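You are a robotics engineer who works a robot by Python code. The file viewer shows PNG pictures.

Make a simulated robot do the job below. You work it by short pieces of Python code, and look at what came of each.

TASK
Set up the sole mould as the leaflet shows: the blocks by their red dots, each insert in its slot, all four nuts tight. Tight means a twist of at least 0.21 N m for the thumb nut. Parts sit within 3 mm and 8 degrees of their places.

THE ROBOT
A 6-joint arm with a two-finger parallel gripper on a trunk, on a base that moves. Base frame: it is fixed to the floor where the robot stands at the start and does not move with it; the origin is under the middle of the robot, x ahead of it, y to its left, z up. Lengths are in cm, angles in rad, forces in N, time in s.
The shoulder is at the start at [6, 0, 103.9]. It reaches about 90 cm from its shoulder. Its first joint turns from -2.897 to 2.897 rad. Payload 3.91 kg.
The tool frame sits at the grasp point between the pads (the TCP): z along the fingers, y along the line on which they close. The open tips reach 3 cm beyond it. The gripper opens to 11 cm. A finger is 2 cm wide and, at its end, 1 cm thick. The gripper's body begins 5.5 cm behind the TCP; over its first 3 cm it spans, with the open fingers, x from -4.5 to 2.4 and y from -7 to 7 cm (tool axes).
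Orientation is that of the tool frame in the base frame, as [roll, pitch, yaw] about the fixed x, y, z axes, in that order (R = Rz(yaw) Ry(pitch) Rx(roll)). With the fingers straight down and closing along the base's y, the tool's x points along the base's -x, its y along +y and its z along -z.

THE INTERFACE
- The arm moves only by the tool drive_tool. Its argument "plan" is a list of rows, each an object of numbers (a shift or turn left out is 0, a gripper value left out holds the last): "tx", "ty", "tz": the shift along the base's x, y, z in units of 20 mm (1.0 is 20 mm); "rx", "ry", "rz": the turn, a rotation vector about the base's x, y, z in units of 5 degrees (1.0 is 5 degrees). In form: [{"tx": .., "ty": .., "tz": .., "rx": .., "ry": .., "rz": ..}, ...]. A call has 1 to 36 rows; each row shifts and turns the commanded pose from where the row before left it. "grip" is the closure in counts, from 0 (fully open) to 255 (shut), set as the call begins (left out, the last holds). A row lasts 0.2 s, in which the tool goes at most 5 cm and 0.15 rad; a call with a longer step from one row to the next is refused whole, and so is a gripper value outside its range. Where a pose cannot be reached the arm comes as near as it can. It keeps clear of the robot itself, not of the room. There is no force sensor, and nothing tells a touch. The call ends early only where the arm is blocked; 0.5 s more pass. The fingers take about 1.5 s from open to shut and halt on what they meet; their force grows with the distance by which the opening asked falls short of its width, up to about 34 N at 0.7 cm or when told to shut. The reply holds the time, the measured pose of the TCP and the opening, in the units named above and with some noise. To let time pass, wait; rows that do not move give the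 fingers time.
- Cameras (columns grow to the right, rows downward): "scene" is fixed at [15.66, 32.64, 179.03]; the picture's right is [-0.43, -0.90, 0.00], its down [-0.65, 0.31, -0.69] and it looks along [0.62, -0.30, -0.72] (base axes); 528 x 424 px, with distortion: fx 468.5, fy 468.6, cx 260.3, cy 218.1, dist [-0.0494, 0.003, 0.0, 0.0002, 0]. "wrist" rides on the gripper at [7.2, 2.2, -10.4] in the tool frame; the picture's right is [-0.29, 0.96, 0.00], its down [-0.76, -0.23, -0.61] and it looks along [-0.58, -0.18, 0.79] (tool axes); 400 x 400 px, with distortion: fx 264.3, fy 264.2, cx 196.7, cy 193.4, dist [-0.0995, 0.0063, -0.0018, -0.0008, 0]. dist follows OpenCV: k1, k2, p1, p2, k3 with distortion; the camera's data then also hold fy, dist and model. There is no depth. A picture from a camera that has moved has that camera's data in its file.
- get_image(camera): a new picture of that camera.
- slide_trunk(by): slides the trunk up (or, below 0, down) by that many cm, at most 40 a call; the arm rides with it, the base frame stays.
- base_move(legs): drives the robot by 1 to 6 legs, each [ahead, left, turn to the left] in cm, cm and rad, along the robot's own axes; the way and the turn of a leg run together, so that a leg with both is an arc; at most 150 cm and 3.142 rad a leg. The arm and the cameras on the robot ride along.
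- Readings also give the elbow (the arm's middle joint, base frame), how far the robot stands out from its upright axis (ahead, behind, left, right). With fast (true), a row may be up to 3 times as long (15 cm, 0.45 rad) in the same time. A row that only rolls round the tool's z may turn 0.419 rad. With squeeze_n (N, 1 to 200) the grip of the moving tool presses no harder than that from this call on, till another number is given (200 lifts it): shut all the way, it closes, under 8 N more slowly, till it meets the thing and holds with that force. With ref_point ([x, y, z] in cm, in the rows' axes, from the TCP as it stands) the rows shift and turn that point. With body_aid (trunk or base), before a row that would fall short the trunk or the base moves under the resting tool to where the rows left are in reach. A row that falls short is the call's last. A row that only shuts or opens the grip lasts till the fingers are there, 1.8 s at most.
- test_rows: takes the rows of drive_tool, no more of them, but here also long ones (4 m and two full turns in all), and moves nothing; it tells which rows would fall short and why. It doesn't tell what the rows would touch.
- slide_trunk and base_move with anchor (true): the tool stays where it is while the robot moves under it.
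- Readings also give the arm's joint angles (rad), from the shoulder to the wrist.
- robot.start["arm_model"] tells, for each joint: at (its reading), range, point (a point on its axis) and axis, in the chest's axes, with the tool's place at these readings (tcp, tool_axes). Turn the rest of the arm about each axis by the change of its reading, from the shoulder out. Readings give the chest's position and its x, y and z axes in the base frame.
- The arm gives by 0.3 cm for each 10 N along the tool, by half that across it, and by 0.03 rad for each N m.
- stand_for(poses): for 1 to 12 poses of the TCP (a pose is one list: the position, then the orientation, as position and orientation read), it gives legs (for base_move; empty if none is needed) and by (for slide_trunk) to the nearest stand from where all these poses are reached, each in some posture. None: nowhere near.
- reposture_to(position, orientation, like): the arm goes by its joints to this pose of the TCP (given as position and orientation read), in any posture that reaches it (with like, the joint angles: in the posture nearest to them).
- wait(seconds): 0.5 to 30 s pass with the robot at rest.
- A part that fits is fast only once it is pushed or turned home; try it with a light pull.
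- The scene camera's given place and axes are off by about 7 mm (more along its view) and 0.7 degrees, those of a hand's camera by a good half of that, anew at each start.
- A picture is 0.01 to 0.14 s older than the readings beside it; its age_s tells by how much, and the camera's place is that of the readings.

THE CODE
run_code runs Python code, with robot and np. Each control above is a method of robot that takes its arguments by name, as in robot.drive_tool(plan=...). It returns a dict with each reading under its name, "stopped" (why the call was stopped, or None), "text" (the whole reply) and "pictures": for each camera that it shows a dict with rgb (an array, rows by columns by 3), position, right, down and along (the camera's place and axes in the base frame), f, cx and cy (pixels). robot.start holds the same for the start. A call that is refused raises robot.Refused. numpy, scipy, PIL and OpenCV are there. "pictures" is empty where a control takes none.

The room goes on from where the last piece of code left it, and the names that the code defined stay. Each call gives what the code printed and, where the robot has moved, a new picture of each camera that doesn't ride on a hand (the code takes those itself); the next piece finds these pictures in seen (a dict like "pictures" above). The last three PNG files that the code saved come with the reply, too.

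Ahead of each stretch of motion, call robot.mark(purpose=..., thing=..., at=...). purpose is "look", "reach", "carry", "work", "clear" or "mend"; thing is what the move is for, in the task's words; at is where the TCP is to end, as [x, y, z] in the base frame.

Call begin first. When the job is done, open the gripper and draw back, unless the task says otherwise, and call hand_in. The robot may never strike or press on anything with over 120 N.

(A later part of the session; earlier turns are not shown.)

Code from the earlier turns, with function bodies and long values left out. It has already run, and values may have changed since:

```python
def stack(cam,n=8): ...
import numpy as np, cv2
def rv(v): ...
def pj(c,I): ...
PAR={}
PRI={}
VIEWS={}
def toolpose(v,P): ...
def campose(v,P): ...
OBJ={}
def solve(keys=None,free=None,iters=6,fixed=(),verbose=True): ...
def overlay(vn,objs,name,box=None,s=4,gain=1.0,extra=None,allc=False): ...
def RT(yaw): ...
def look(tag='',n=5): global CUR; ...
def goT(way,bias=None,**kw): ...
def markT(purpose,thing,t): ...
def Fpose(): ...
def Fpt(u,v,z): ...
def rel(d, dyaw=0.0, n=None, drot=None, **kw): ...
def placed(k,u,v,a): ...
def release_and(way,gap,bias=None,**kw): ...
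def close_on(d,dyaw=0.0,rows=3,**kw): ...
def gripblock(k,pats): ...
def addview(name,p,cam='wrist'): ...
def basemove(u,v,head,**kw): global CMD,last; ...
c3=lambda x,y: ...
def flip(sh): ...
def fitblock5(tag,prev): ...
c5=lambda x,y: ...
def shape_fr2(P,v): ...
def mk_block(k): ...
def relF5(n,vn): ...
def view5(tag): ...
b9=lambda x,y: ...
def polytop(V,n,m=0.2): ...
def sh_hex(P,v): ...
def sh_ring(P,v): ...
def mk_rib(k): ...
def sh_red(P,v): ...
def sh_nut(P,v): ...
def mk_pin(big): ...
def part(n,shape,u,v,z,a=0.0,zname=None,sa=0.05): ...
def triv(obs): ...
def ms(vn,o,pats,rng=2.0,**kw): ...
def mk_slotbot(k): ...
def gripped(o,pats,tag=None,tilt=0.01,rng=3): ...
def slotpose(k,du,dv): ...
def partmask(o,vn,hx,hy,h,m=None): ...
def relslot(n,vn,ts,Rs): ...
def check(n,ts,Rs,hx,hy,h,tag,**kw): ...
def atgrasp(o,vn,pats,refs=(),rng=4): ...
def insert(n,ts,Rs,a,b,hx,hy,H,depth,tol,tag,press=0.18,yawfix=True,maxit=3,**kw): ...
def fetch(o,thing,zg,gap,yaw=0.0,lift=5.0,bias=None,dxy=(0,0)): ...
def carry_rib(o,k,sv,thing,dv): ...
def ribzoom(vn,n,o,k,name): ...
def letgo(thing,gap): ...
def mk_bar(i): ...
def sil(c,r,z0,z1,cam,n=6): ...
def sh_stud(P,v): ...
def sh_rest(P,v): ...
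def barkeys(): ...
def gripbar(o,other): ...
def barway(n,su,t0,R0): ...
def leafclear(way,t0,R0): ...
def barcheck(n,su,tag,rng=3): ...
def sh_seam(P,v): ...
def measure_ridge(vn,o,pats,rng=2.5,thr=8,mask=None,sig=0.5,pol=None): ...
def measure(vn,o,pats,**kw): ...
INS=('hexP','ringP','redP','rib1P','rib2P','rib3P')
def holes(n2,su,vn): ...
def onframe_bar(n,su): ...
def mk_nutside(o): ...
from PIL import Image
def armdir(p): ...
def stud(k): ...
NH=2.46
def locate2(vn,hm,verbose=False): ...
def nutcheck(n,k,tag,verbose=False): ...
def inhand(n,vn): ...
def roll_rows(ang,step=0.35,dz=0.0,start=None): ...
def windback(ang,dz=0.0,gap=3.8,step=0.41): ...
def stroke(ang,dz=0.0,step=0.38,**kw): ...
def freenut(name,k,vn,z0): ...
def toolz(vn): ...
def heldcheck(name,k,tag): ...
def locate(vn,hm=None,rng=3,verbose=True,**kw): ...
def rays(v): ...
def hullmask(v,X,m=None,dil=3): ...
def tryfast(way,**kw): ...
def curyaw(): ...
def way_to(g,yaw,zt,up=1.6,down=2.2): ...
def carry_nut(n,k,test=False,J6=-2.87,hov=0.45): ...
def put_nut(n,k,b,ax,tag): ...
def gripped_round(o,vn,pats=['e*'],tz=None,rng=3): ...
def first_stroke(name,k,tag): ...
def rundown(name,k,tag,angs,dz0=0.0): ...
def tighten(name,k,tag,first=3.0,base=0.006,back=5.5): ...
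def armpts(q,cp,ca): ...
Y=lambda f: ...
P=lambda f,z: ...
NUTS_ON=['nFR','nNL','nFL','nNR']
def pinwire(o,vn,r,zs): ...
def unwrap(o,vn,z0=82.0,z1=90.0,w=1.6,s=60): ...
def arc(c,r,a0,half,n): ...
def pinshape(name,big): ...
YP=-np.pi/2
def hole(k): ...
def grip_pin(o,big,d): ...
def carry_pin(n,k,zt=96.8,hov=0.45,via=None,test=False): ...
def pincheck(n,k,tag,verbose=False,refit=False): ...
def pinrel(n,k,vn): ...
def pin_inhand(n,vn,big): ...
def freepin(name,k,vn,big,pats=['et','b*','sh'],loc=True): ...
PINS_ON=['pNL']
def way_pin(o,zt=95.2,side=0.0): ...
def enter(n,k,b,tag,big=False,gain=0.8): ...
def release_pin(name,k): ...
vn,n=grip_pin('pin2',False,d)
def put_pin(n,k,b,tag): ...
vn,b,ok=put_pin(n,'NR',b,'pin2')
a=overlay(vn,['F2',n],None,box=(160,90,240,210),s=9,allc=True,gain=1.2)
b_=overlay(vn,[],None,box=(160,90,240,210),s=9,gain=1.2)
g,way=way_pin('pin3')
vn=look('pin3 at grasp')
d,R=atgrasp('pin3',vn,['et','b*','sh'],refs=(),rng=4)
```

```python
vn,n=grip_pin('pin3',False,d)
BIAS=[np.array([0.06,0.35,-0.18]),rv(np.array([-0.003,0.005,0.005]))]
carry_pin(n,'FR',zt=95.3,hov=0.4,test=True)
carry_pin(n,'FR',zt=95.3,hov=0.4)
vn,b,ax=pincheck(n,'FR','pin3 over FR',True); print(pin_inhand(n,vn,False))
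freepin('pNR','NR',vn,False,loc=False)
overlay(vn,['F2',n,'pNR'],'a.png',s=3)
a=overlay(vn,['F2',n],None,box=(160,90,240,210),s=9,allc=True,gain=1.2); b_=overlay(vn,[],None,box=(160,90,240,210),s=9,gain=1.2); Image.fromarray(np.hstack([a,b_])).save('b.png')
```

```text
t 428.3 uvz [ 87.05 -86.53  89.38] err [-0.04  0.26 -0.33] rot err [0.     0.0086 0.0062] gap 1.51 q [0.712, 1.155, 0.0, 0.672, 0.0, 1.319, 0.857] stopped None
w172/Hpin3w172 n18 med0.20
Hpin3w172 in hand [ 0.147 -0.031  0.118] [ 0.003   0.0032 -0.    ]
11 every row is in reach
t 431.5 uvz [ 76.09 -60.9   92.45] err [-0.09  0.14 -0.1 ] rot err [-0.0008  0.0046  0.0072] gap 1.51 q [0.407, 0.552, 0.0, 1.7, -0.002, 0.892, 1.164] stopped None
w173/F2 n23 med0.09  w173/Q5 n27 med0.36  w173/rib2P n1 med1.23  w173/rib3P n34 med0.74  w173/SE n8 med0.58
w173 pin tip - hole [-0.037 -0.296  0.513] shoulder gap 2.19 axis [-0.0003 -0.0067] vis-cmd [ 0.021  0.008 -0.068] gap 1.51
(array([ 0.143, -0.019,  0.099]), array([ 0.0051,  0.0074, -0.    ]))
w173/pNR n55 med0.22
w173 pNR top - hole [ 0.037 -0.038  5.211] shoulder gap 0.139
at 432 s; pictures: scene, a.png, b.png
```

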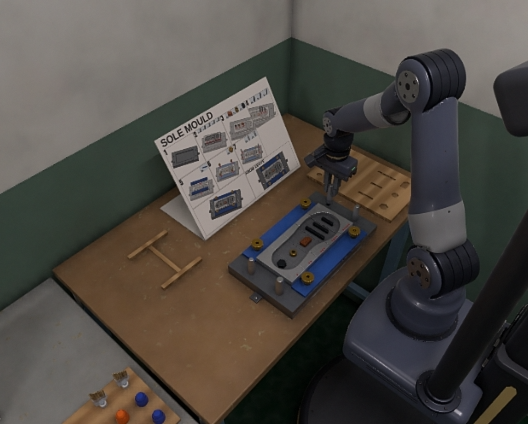

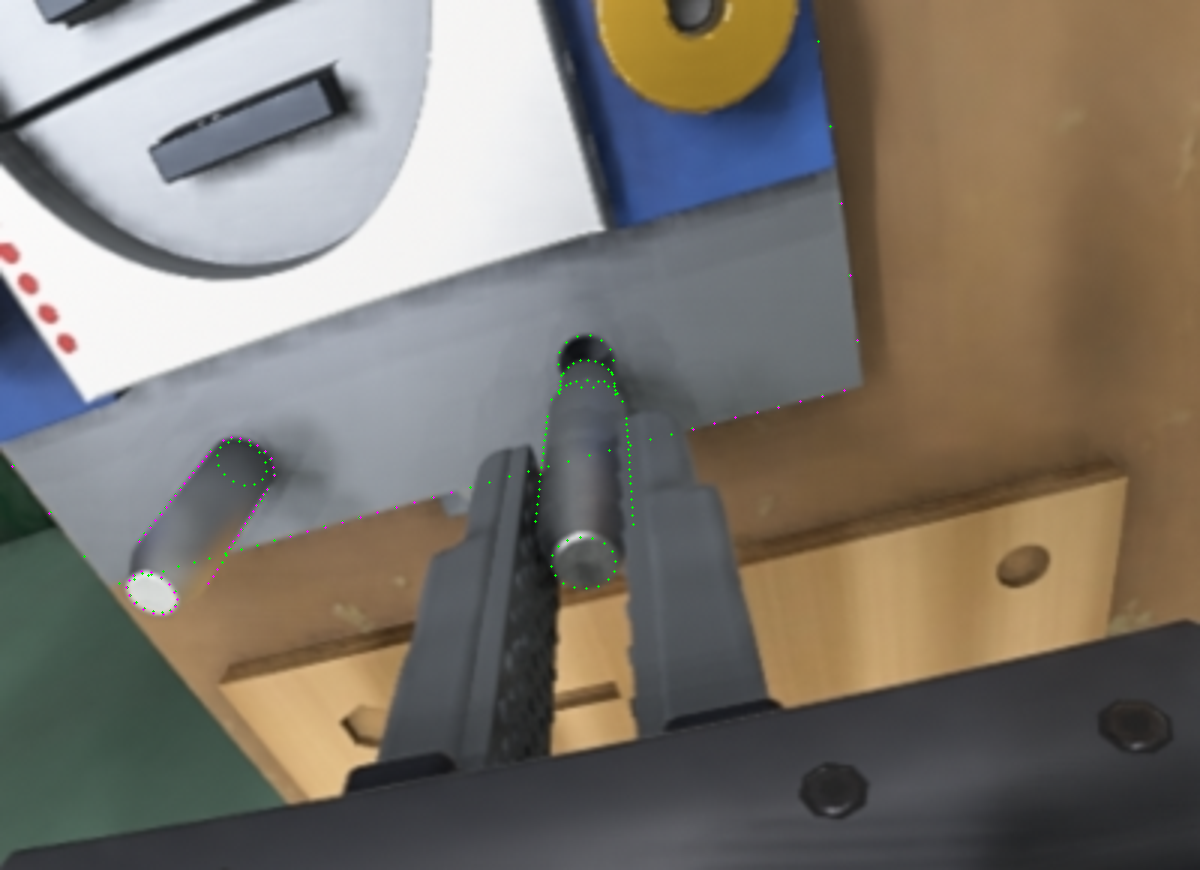

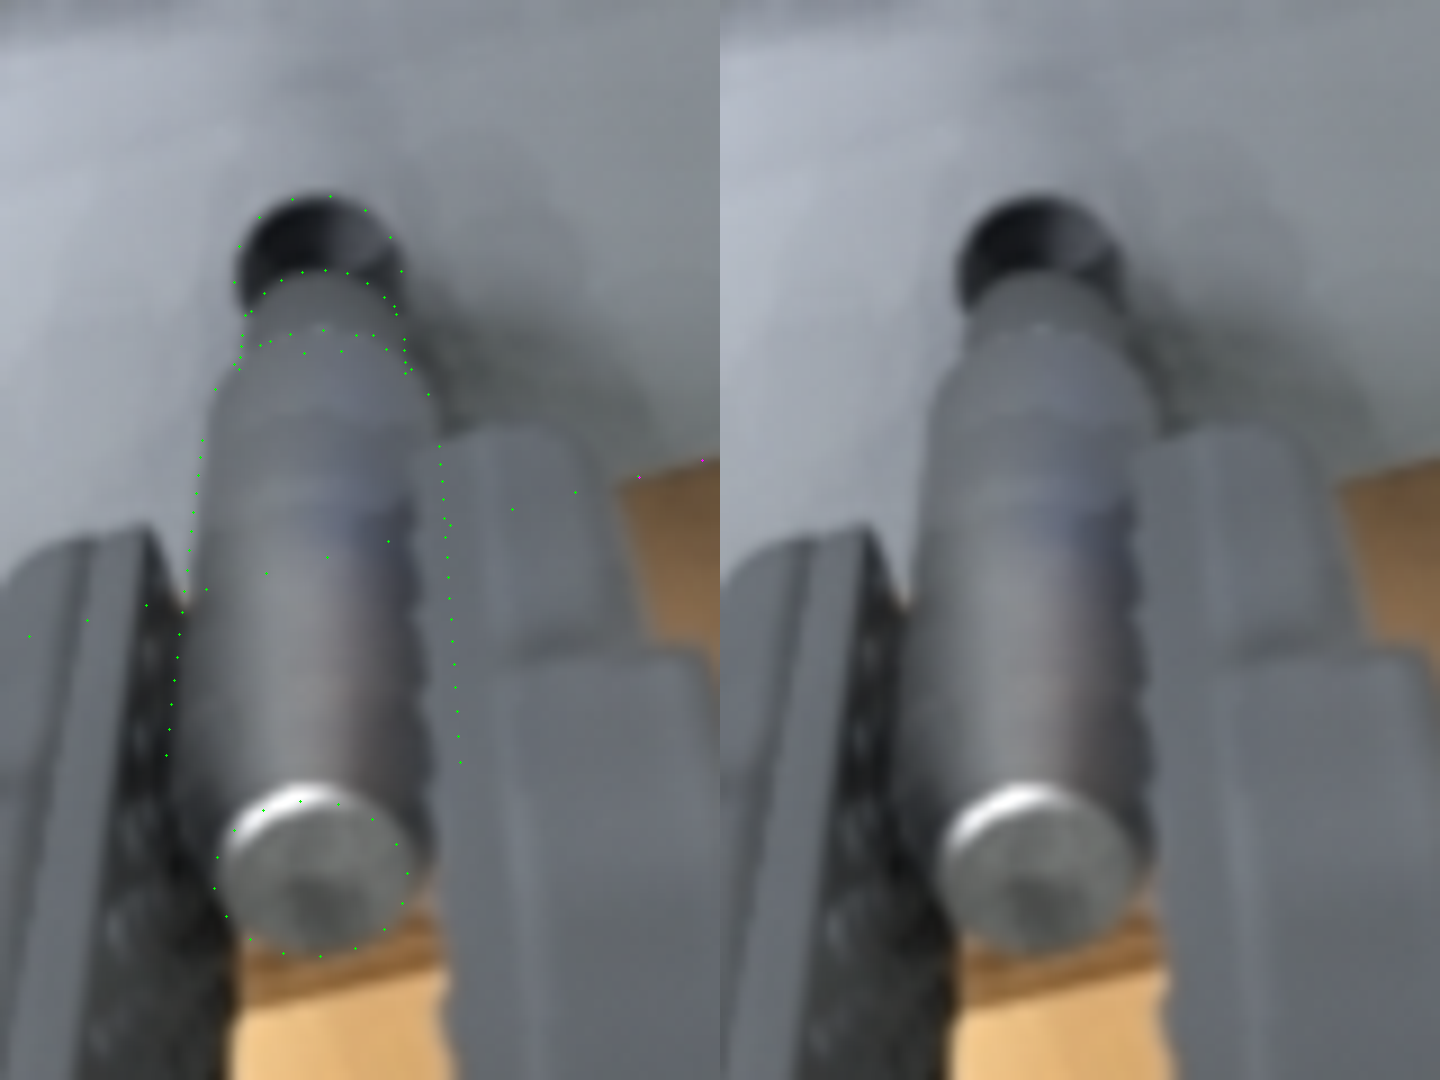

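```python
PAR[n+'_ty']=-0.015
b,ax=pinrel(n,'FR',vn)
vn,b,ok=put_pin(n,'FR',b,'pin3'); print(ok)
a=overlay(vn,['F2',n],None,box=(160,90,240,210),s=9,allc=True,gain=1.2); b_=overlay(vn,[],None,box=(160,90,240,210),s=9,gain=1.2); Image.fromarray(np.hstack([a,b_])).save('b.png')
```

```text
w173 pin tip - hole [-0.021 -0.296  0.513] shoulder gap 2.19 axis [-0.0003 -0.0067] vis-cmd [ 0.021  0.008 -0.068] gap 1.51
t 432.4 uvz [ 76.4  -60.48  92.02] err [ 0.19  0.32 -0.22] rot err [-0.0008  0.0046  0.0072] gap 1.51 q [0.398, 0.562, 0.0, 1.703, -0.002, 0.878, 1.175] stopped None
w174 pin tip - hole [0.152 0.076 0.021] shoulder gap 1.698 axis [-0.0002 -0.0057] vis-cmd [ 0.172  0.151 -0.247] gap 1.51
t 433.0 uvz [ 76.16 -60.57  92.01] err [ 0.05  0.27 -0.23] rot err [-0.0008  0.0046  0.0072] gap 1.51 q [0.4, 0.559, 0.0, 1.707, -0.002, 0.878, 1.173] stopped None
w175 pin tip - hole [0.03  0.038 0.058] shoulder gap 1.735 axis [ 0.0002 -0.0057] vis-cmd [ 0.145  0.15  -0.211] gap 1.51
t 434.3 uvz [ 76.06 -60.59  91.53] err [-0.04  0.26 -0.25] rot err [-0.0038  0.0014  0.0082] gap 1.51 q [0.398, 0.565, 0.0, 1.714, -0.003, 0.86, 1.175] stopped None
w176 pin tip - hole [ 0.005  0.05  -0.373] shoulder gap 1.305 axis [-0.0036 -0.0029] vis-cmd [ 0.104  0.19  -0.183] gap 1.51
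t 435.2 uvz [ 76.18 -60.66  90.43] err [0.08 0.19 0.29] rot err [-0.0038  0.0014  0.0082] gap 1.51 q [0.398, 0.593, 0.0, 1.721, -0.003, 0.827, 1.175] stopped None
w177 pin tip - hole [ 0.01   0.06  -1.543] shoulder gap 0.134 axis [-0.0029 -0.0033] vis-cmd [0.113 0.197 0.294] gap 1.51
(array([ 0.146, -0.008,  0.117]), array([0.0018, 0.0045, 0.    ]))
True
at 435 s; pictures: scene, b.png
```

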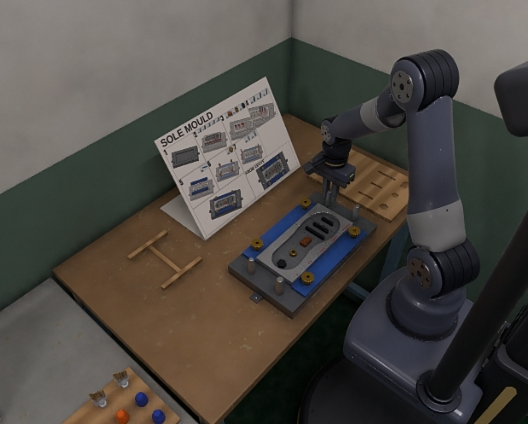

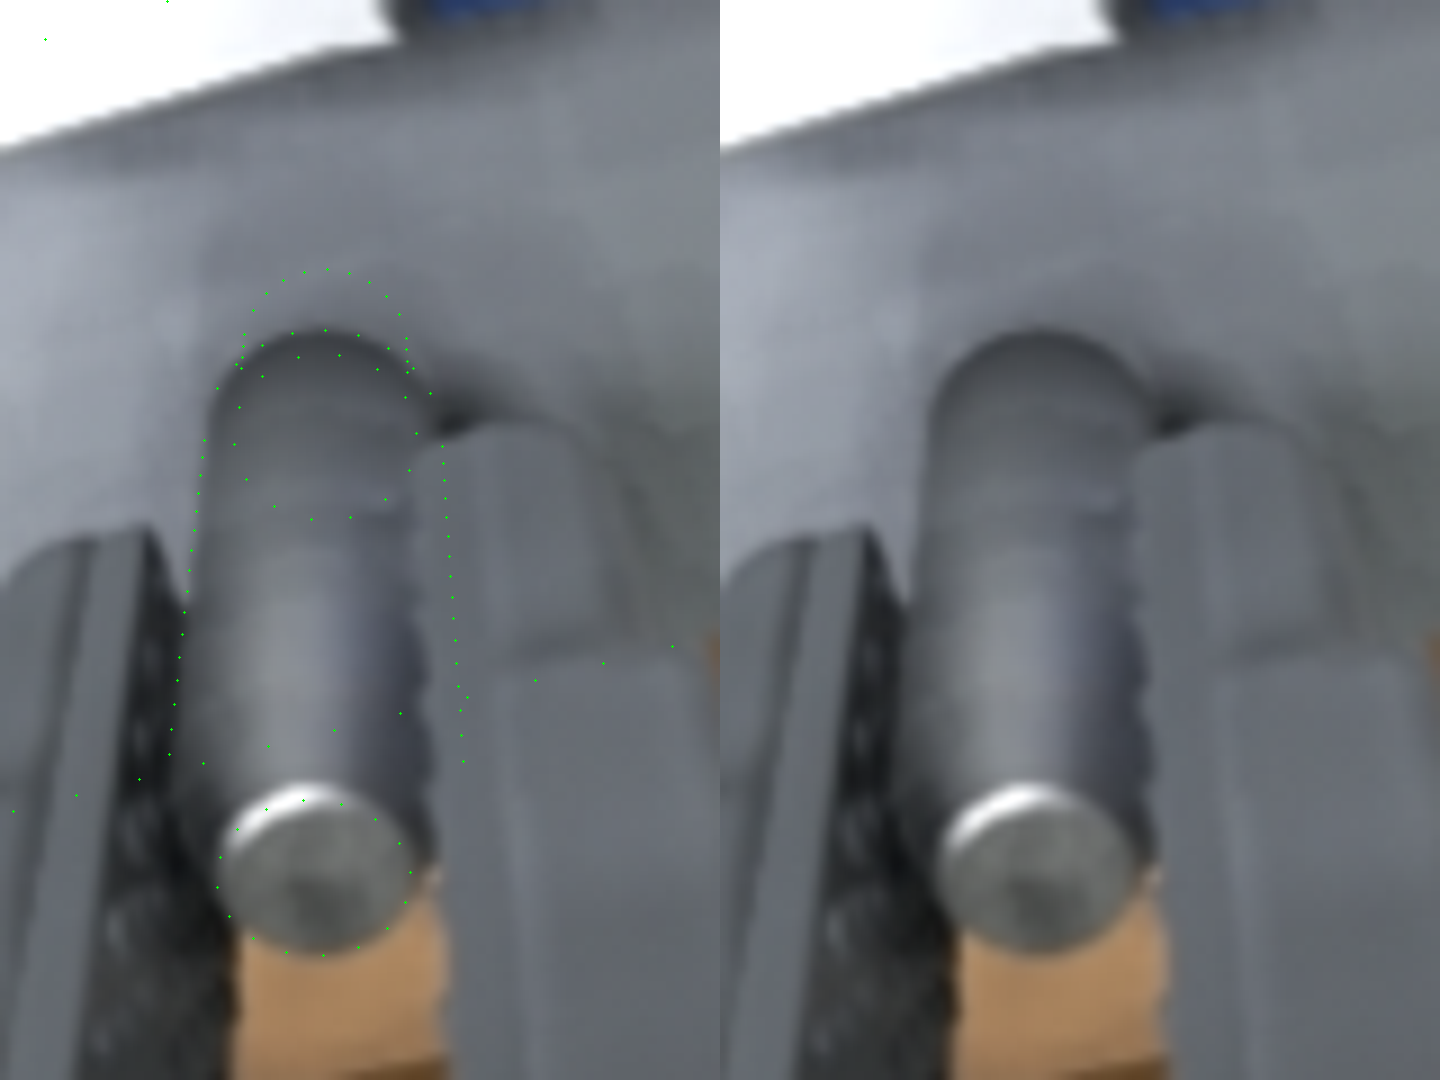

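```python
vn=release_pin('pFR','FR'); freepin('pNR','NR',vn,False,loc=False)
t0,R0=toolpose(VIEWS[CUR],PAR)
g=np.array([67.5,-47.5,112.0]); yw=-0.2
v0=VIEWS[vn]; o0,Rc0=campose(v0,PAR); Rg=RT(yw); o1=g+Rg@R0.T@(o0-t0); Rc1=Rc0@R0@Rg.T
X=np.array([Fpt(a,b_,0) for a in (-PAR['Fa'],PAR['Fa']) for b_ in (-PAR['Fb'],PAR['Fb'])])
print(pj((X-o1)@Rc1.T,v0['I']).round())
way=[(t0+[0,0,4.5],RT(YP)),(t0+[-1,1.5,9],RT(YP+0.2)),(g,RT(yw))]
goT(way,test=True)
```

```text
t 436.1 uvz [ 76.12 -60.55  90.18] err [ 0.02  0.3  -0.26] rot err [-0.0028  0.0014  0.0082] gap 3.19 q [0.4, 0.595, 0.0, 1.723, -0.002, 0.822, 1.171] stopped None
w178/pFR n56 med0.17
w178 pFR top - hole [-0.013  0.033  5.191] shoulder gap 0.118
w178/pNR n53 med0.22
w178 pNR top - hole [ 2.500e-02 -5.000e-03  5.254e+00] shoulder gap 0.182
[[ 76.  82.]
 [347. -76.]
 [160. 191.]
 [381.  93.]]
13 every row is in reach
at 436 s; pictures: scene
```

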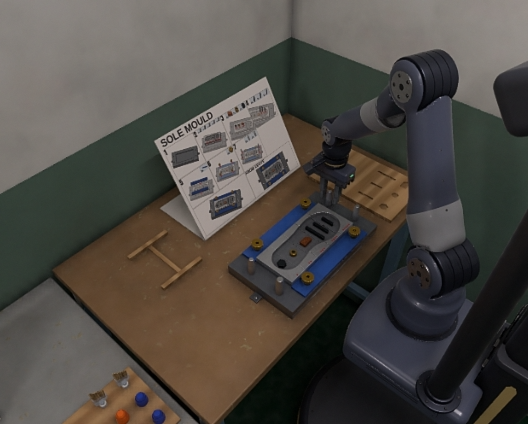

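```python
g=np.array([64.5,-45.5,112.0]); yw=0.28
Rg=RT(yw); o1=g+Rg@R0.T@(o0-t0); Rc1=Rc0@R0@Rg.T; print(pj((X-o1)@Rc1.T,v0['I']).round())
way=[(t0+[0,0,4.5],RT(YP)),(t0+[-1,1.5,8.5],RT(YP+0.2)),(g,RT(yw))]
goT(way,test=True)
markT('clear','guide pin',g); goT(way,vmax=4.0,wmax=0.148,grip=0)
vn=look('final',8)
hm=None
for o in NUTS_ON: hm=partmask(o,vn,1.5,1.5,2.4,hm)
for o in PINS_ON: hm=partmask(o,vn,1.0,1.0,5.1,hm)
keys=locate(vn,hm)
overlay(vn,[],'a.png',box=(0,0,400,240),s=4)
overlay(vn,['F2','barF','barN']+['Q%d'%k for k in range(1,6)]+list(INS)+NUTS_ON+PINS_ON,'b.png',box=(0,0,400,240),s=4)
p=stack('scene',8); addview('sEnd',p,'scene'); overlay('sEnd',[],'c.png',box=(120,60,440,330),s=4,gain=1.5)
```

```text
[[ 61.  45.]
 [352.  42.]
 [ 97. 180.]
 [314. 178.]]
17 every row is in reach
t 439.7 uvz [ 64.38 -45.57 111.9 ] err [-0.06  0.28 -0.28] rot err [-0.0016 -0.0019  0.0106] gap 11.02 q [0.031, -0.124, 0.0, 1.822, 0.002, 1.435, -0.316] stopped None
w179/F2 n36 med0.05  w179/Q1 n23 med0.10  w179/Q2 n24 med0.39  w179/Q3 n30 med0.22  w179/Q4 n36 med0.27  w179/Q5 n63 med0.14  w179/hexP n29 med0.17  w179/ringP n34 med0.23  w179/redP n29 med0.17  w179/rib1P n34 med0.45  w179/rib2P n34 med0.46  w179/rib3P n22 med0.23  w179/SE n48 med0.10
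at 440 s; pictures: scene, a.png, b.png, c.png
```

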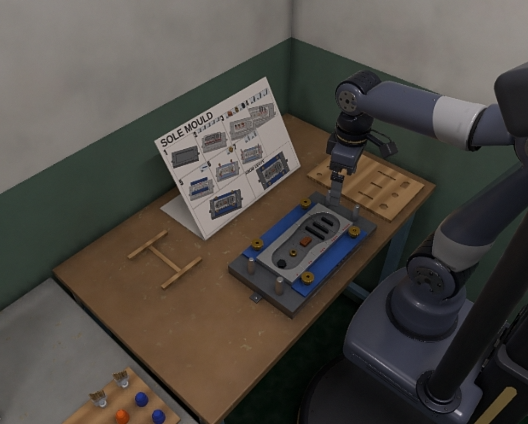

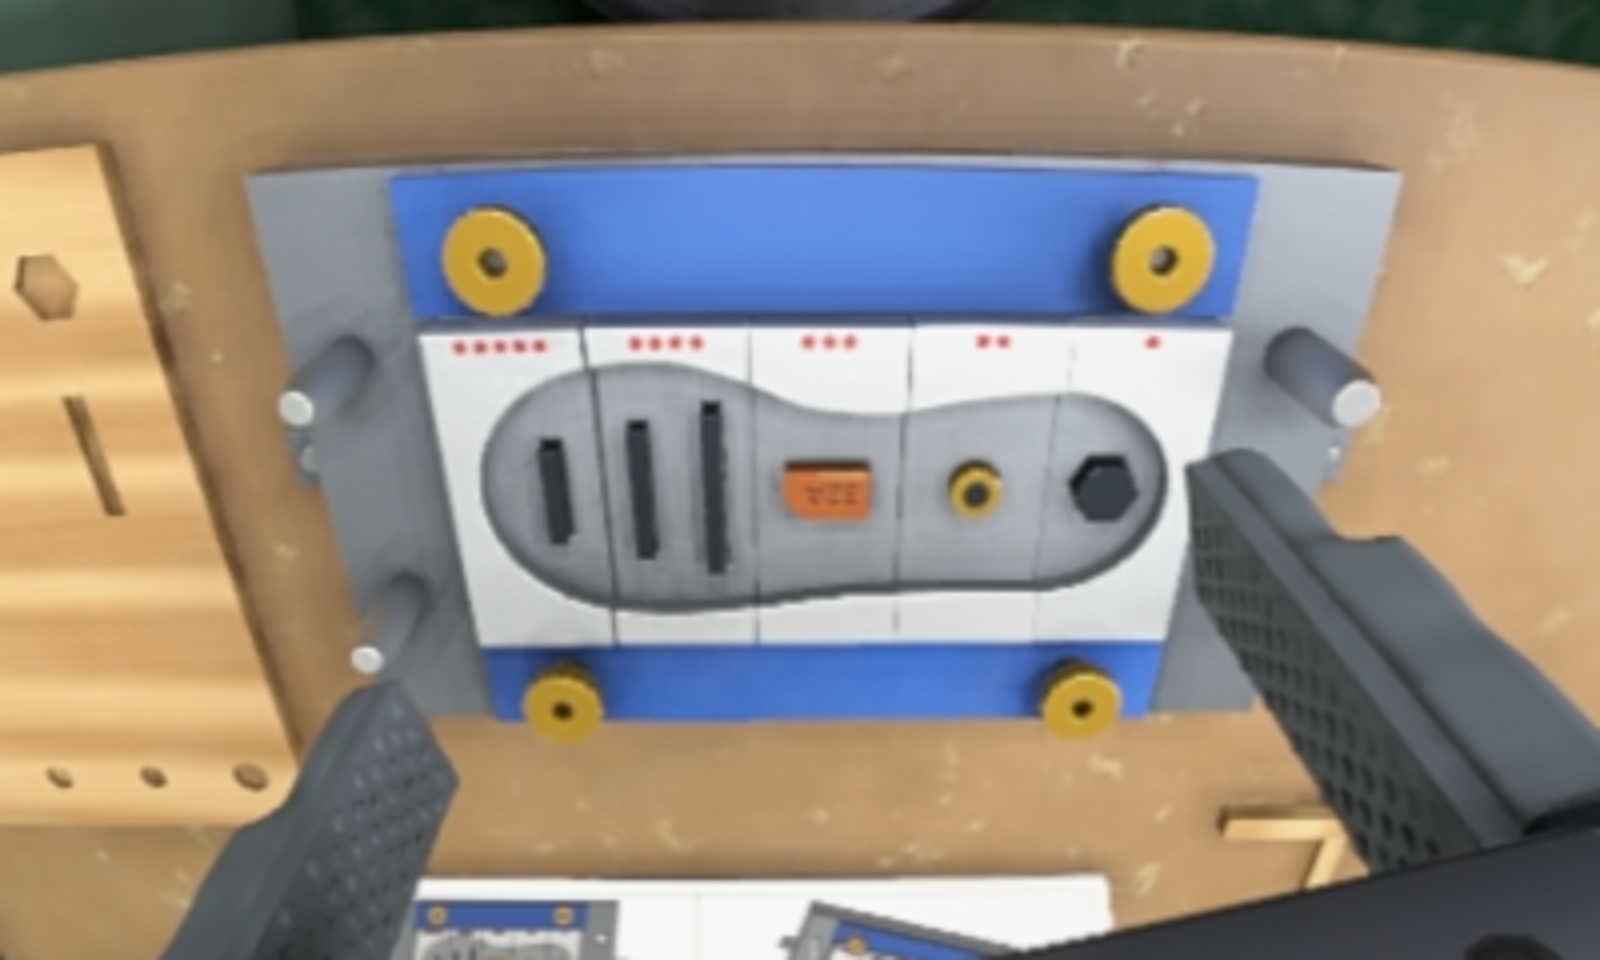

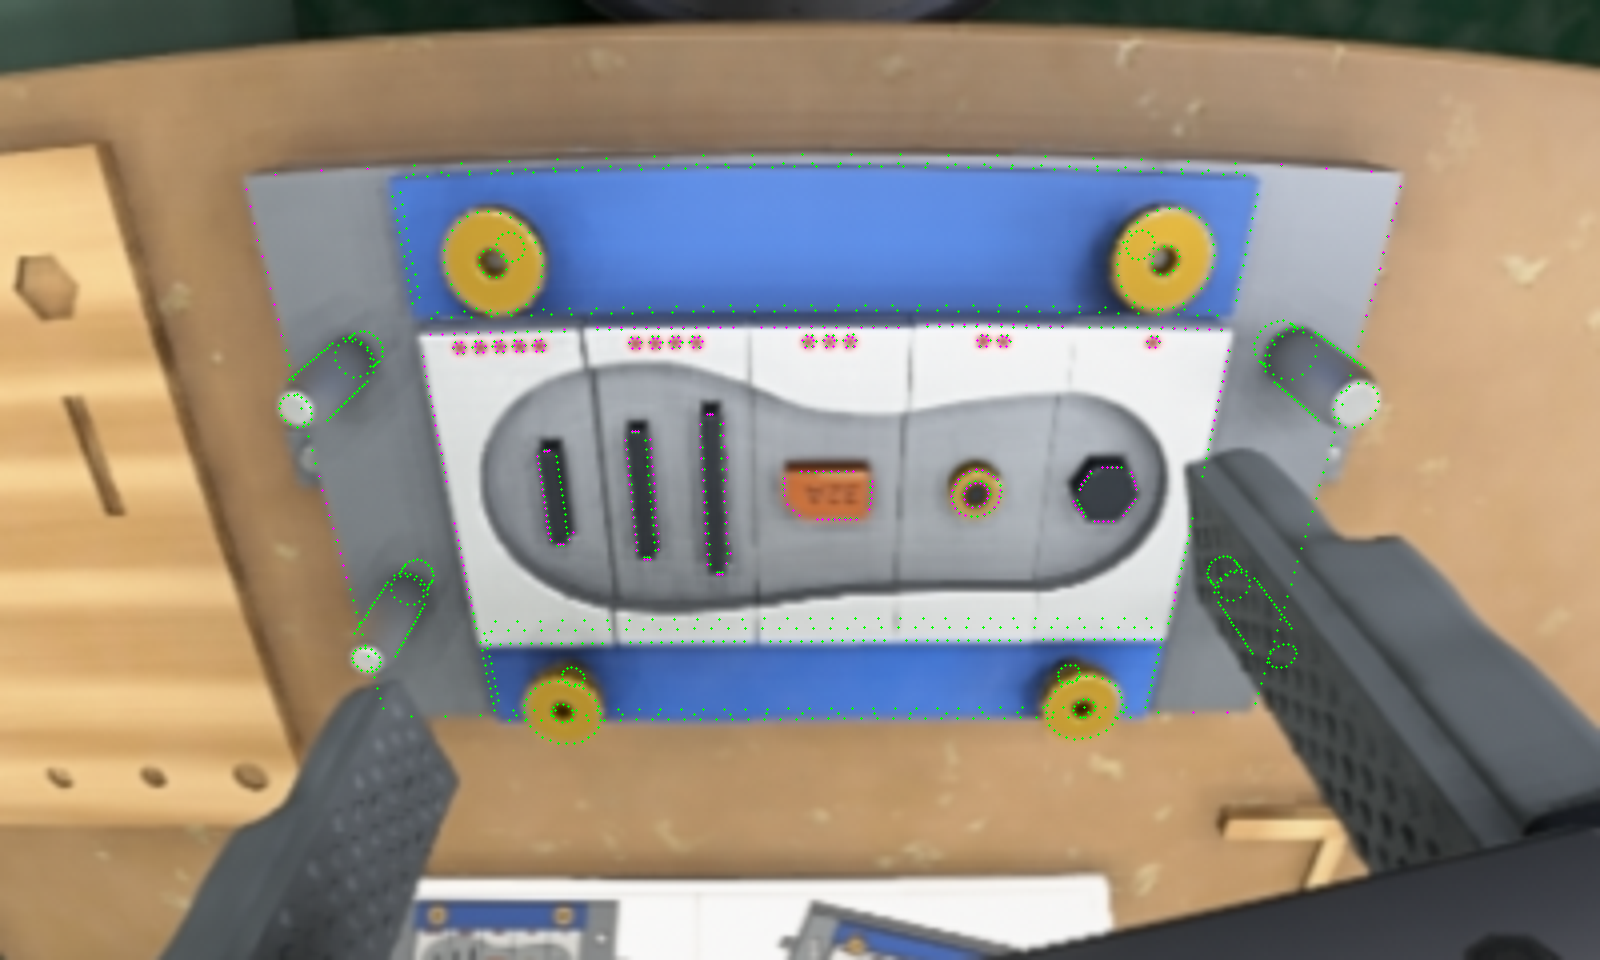

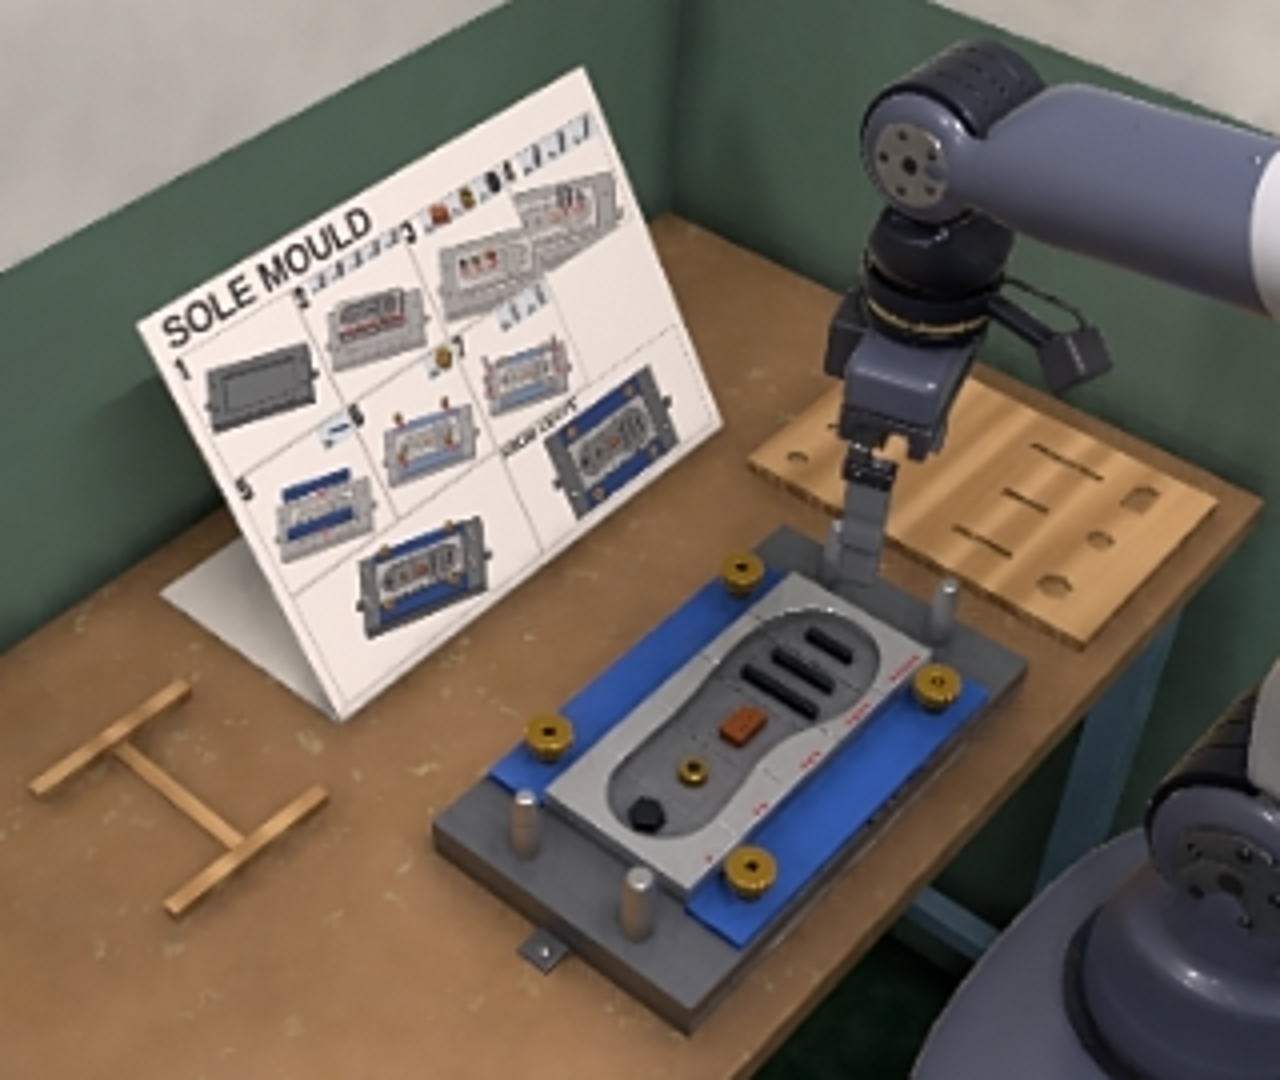

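```python
for o,k in zip(NUTS_ON,['FR','NL','FL','NR']):
    s=stud(k); PRI[o+'_u']=(s[0],0.02); PRI[o+'_v']=(s[1],0.02); PRI[o+'_z']=(PAR[o+'_z'],0.3)
    measure(vn,o,['eo'],rng=1.5); solve([(vn,o)],free=[o+'_u',o+'_v',o+'_z'],verbose=False); print(o,'top above frame',round(PAR[o+'_z']-PAR['F_z'],2),'seated would be',round(0.745+NH,2))
for k in range(1,6):
    t,R=OBJ['Q%d'%k][1](PAR,VIEWS[vn]); tf,Rf=Fpose(); print('block',k,(Rf.T@(t-tf)-[0,(3-k)*PAR['Fpitch'],0]).round(2),round(np.degrees(np.arctan2(R[1,0],R[0,0])),1))
a=robot.start['pictures']['scene']['rgb']; b_=np.clip(p['rgb'],0,255).astype(np.uint8)
Image.fromarray(np.hstack([a,b_])).resize((1584,636),Image.BICUBIC).save('a.png')
```

```text
nFR top above frame 3.1 seated would be 3.21
nNL top above frame 3.25 seated would be 3.21
nFL top above frame 3.09 seated would be 3.21
nNR top above frame 3.29 seated would be 3.21
block 1 [-0.03  0.12 -1.61] -0.1
block 2 [ 0.01  0.13 -1.61] -0.2
block 3 [ 0.02  0.14 -1.61] 0.2
block 4 [ 0.02  0.08 -1.61] -0.2
block 5 [ 0.04 -0.1  -1.61] -0.2
at 440 s; pictures: a.png
```

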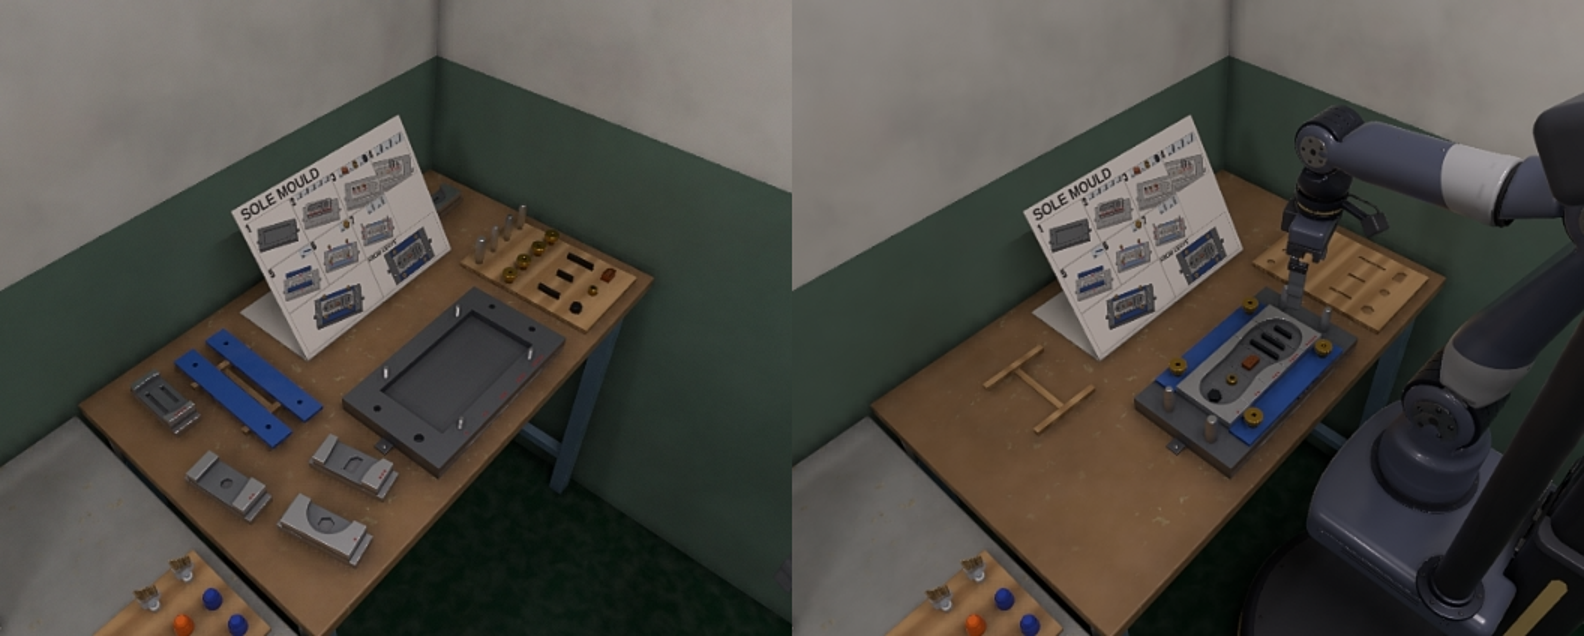

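Request:
hand_in()

```text
Handed in.
```

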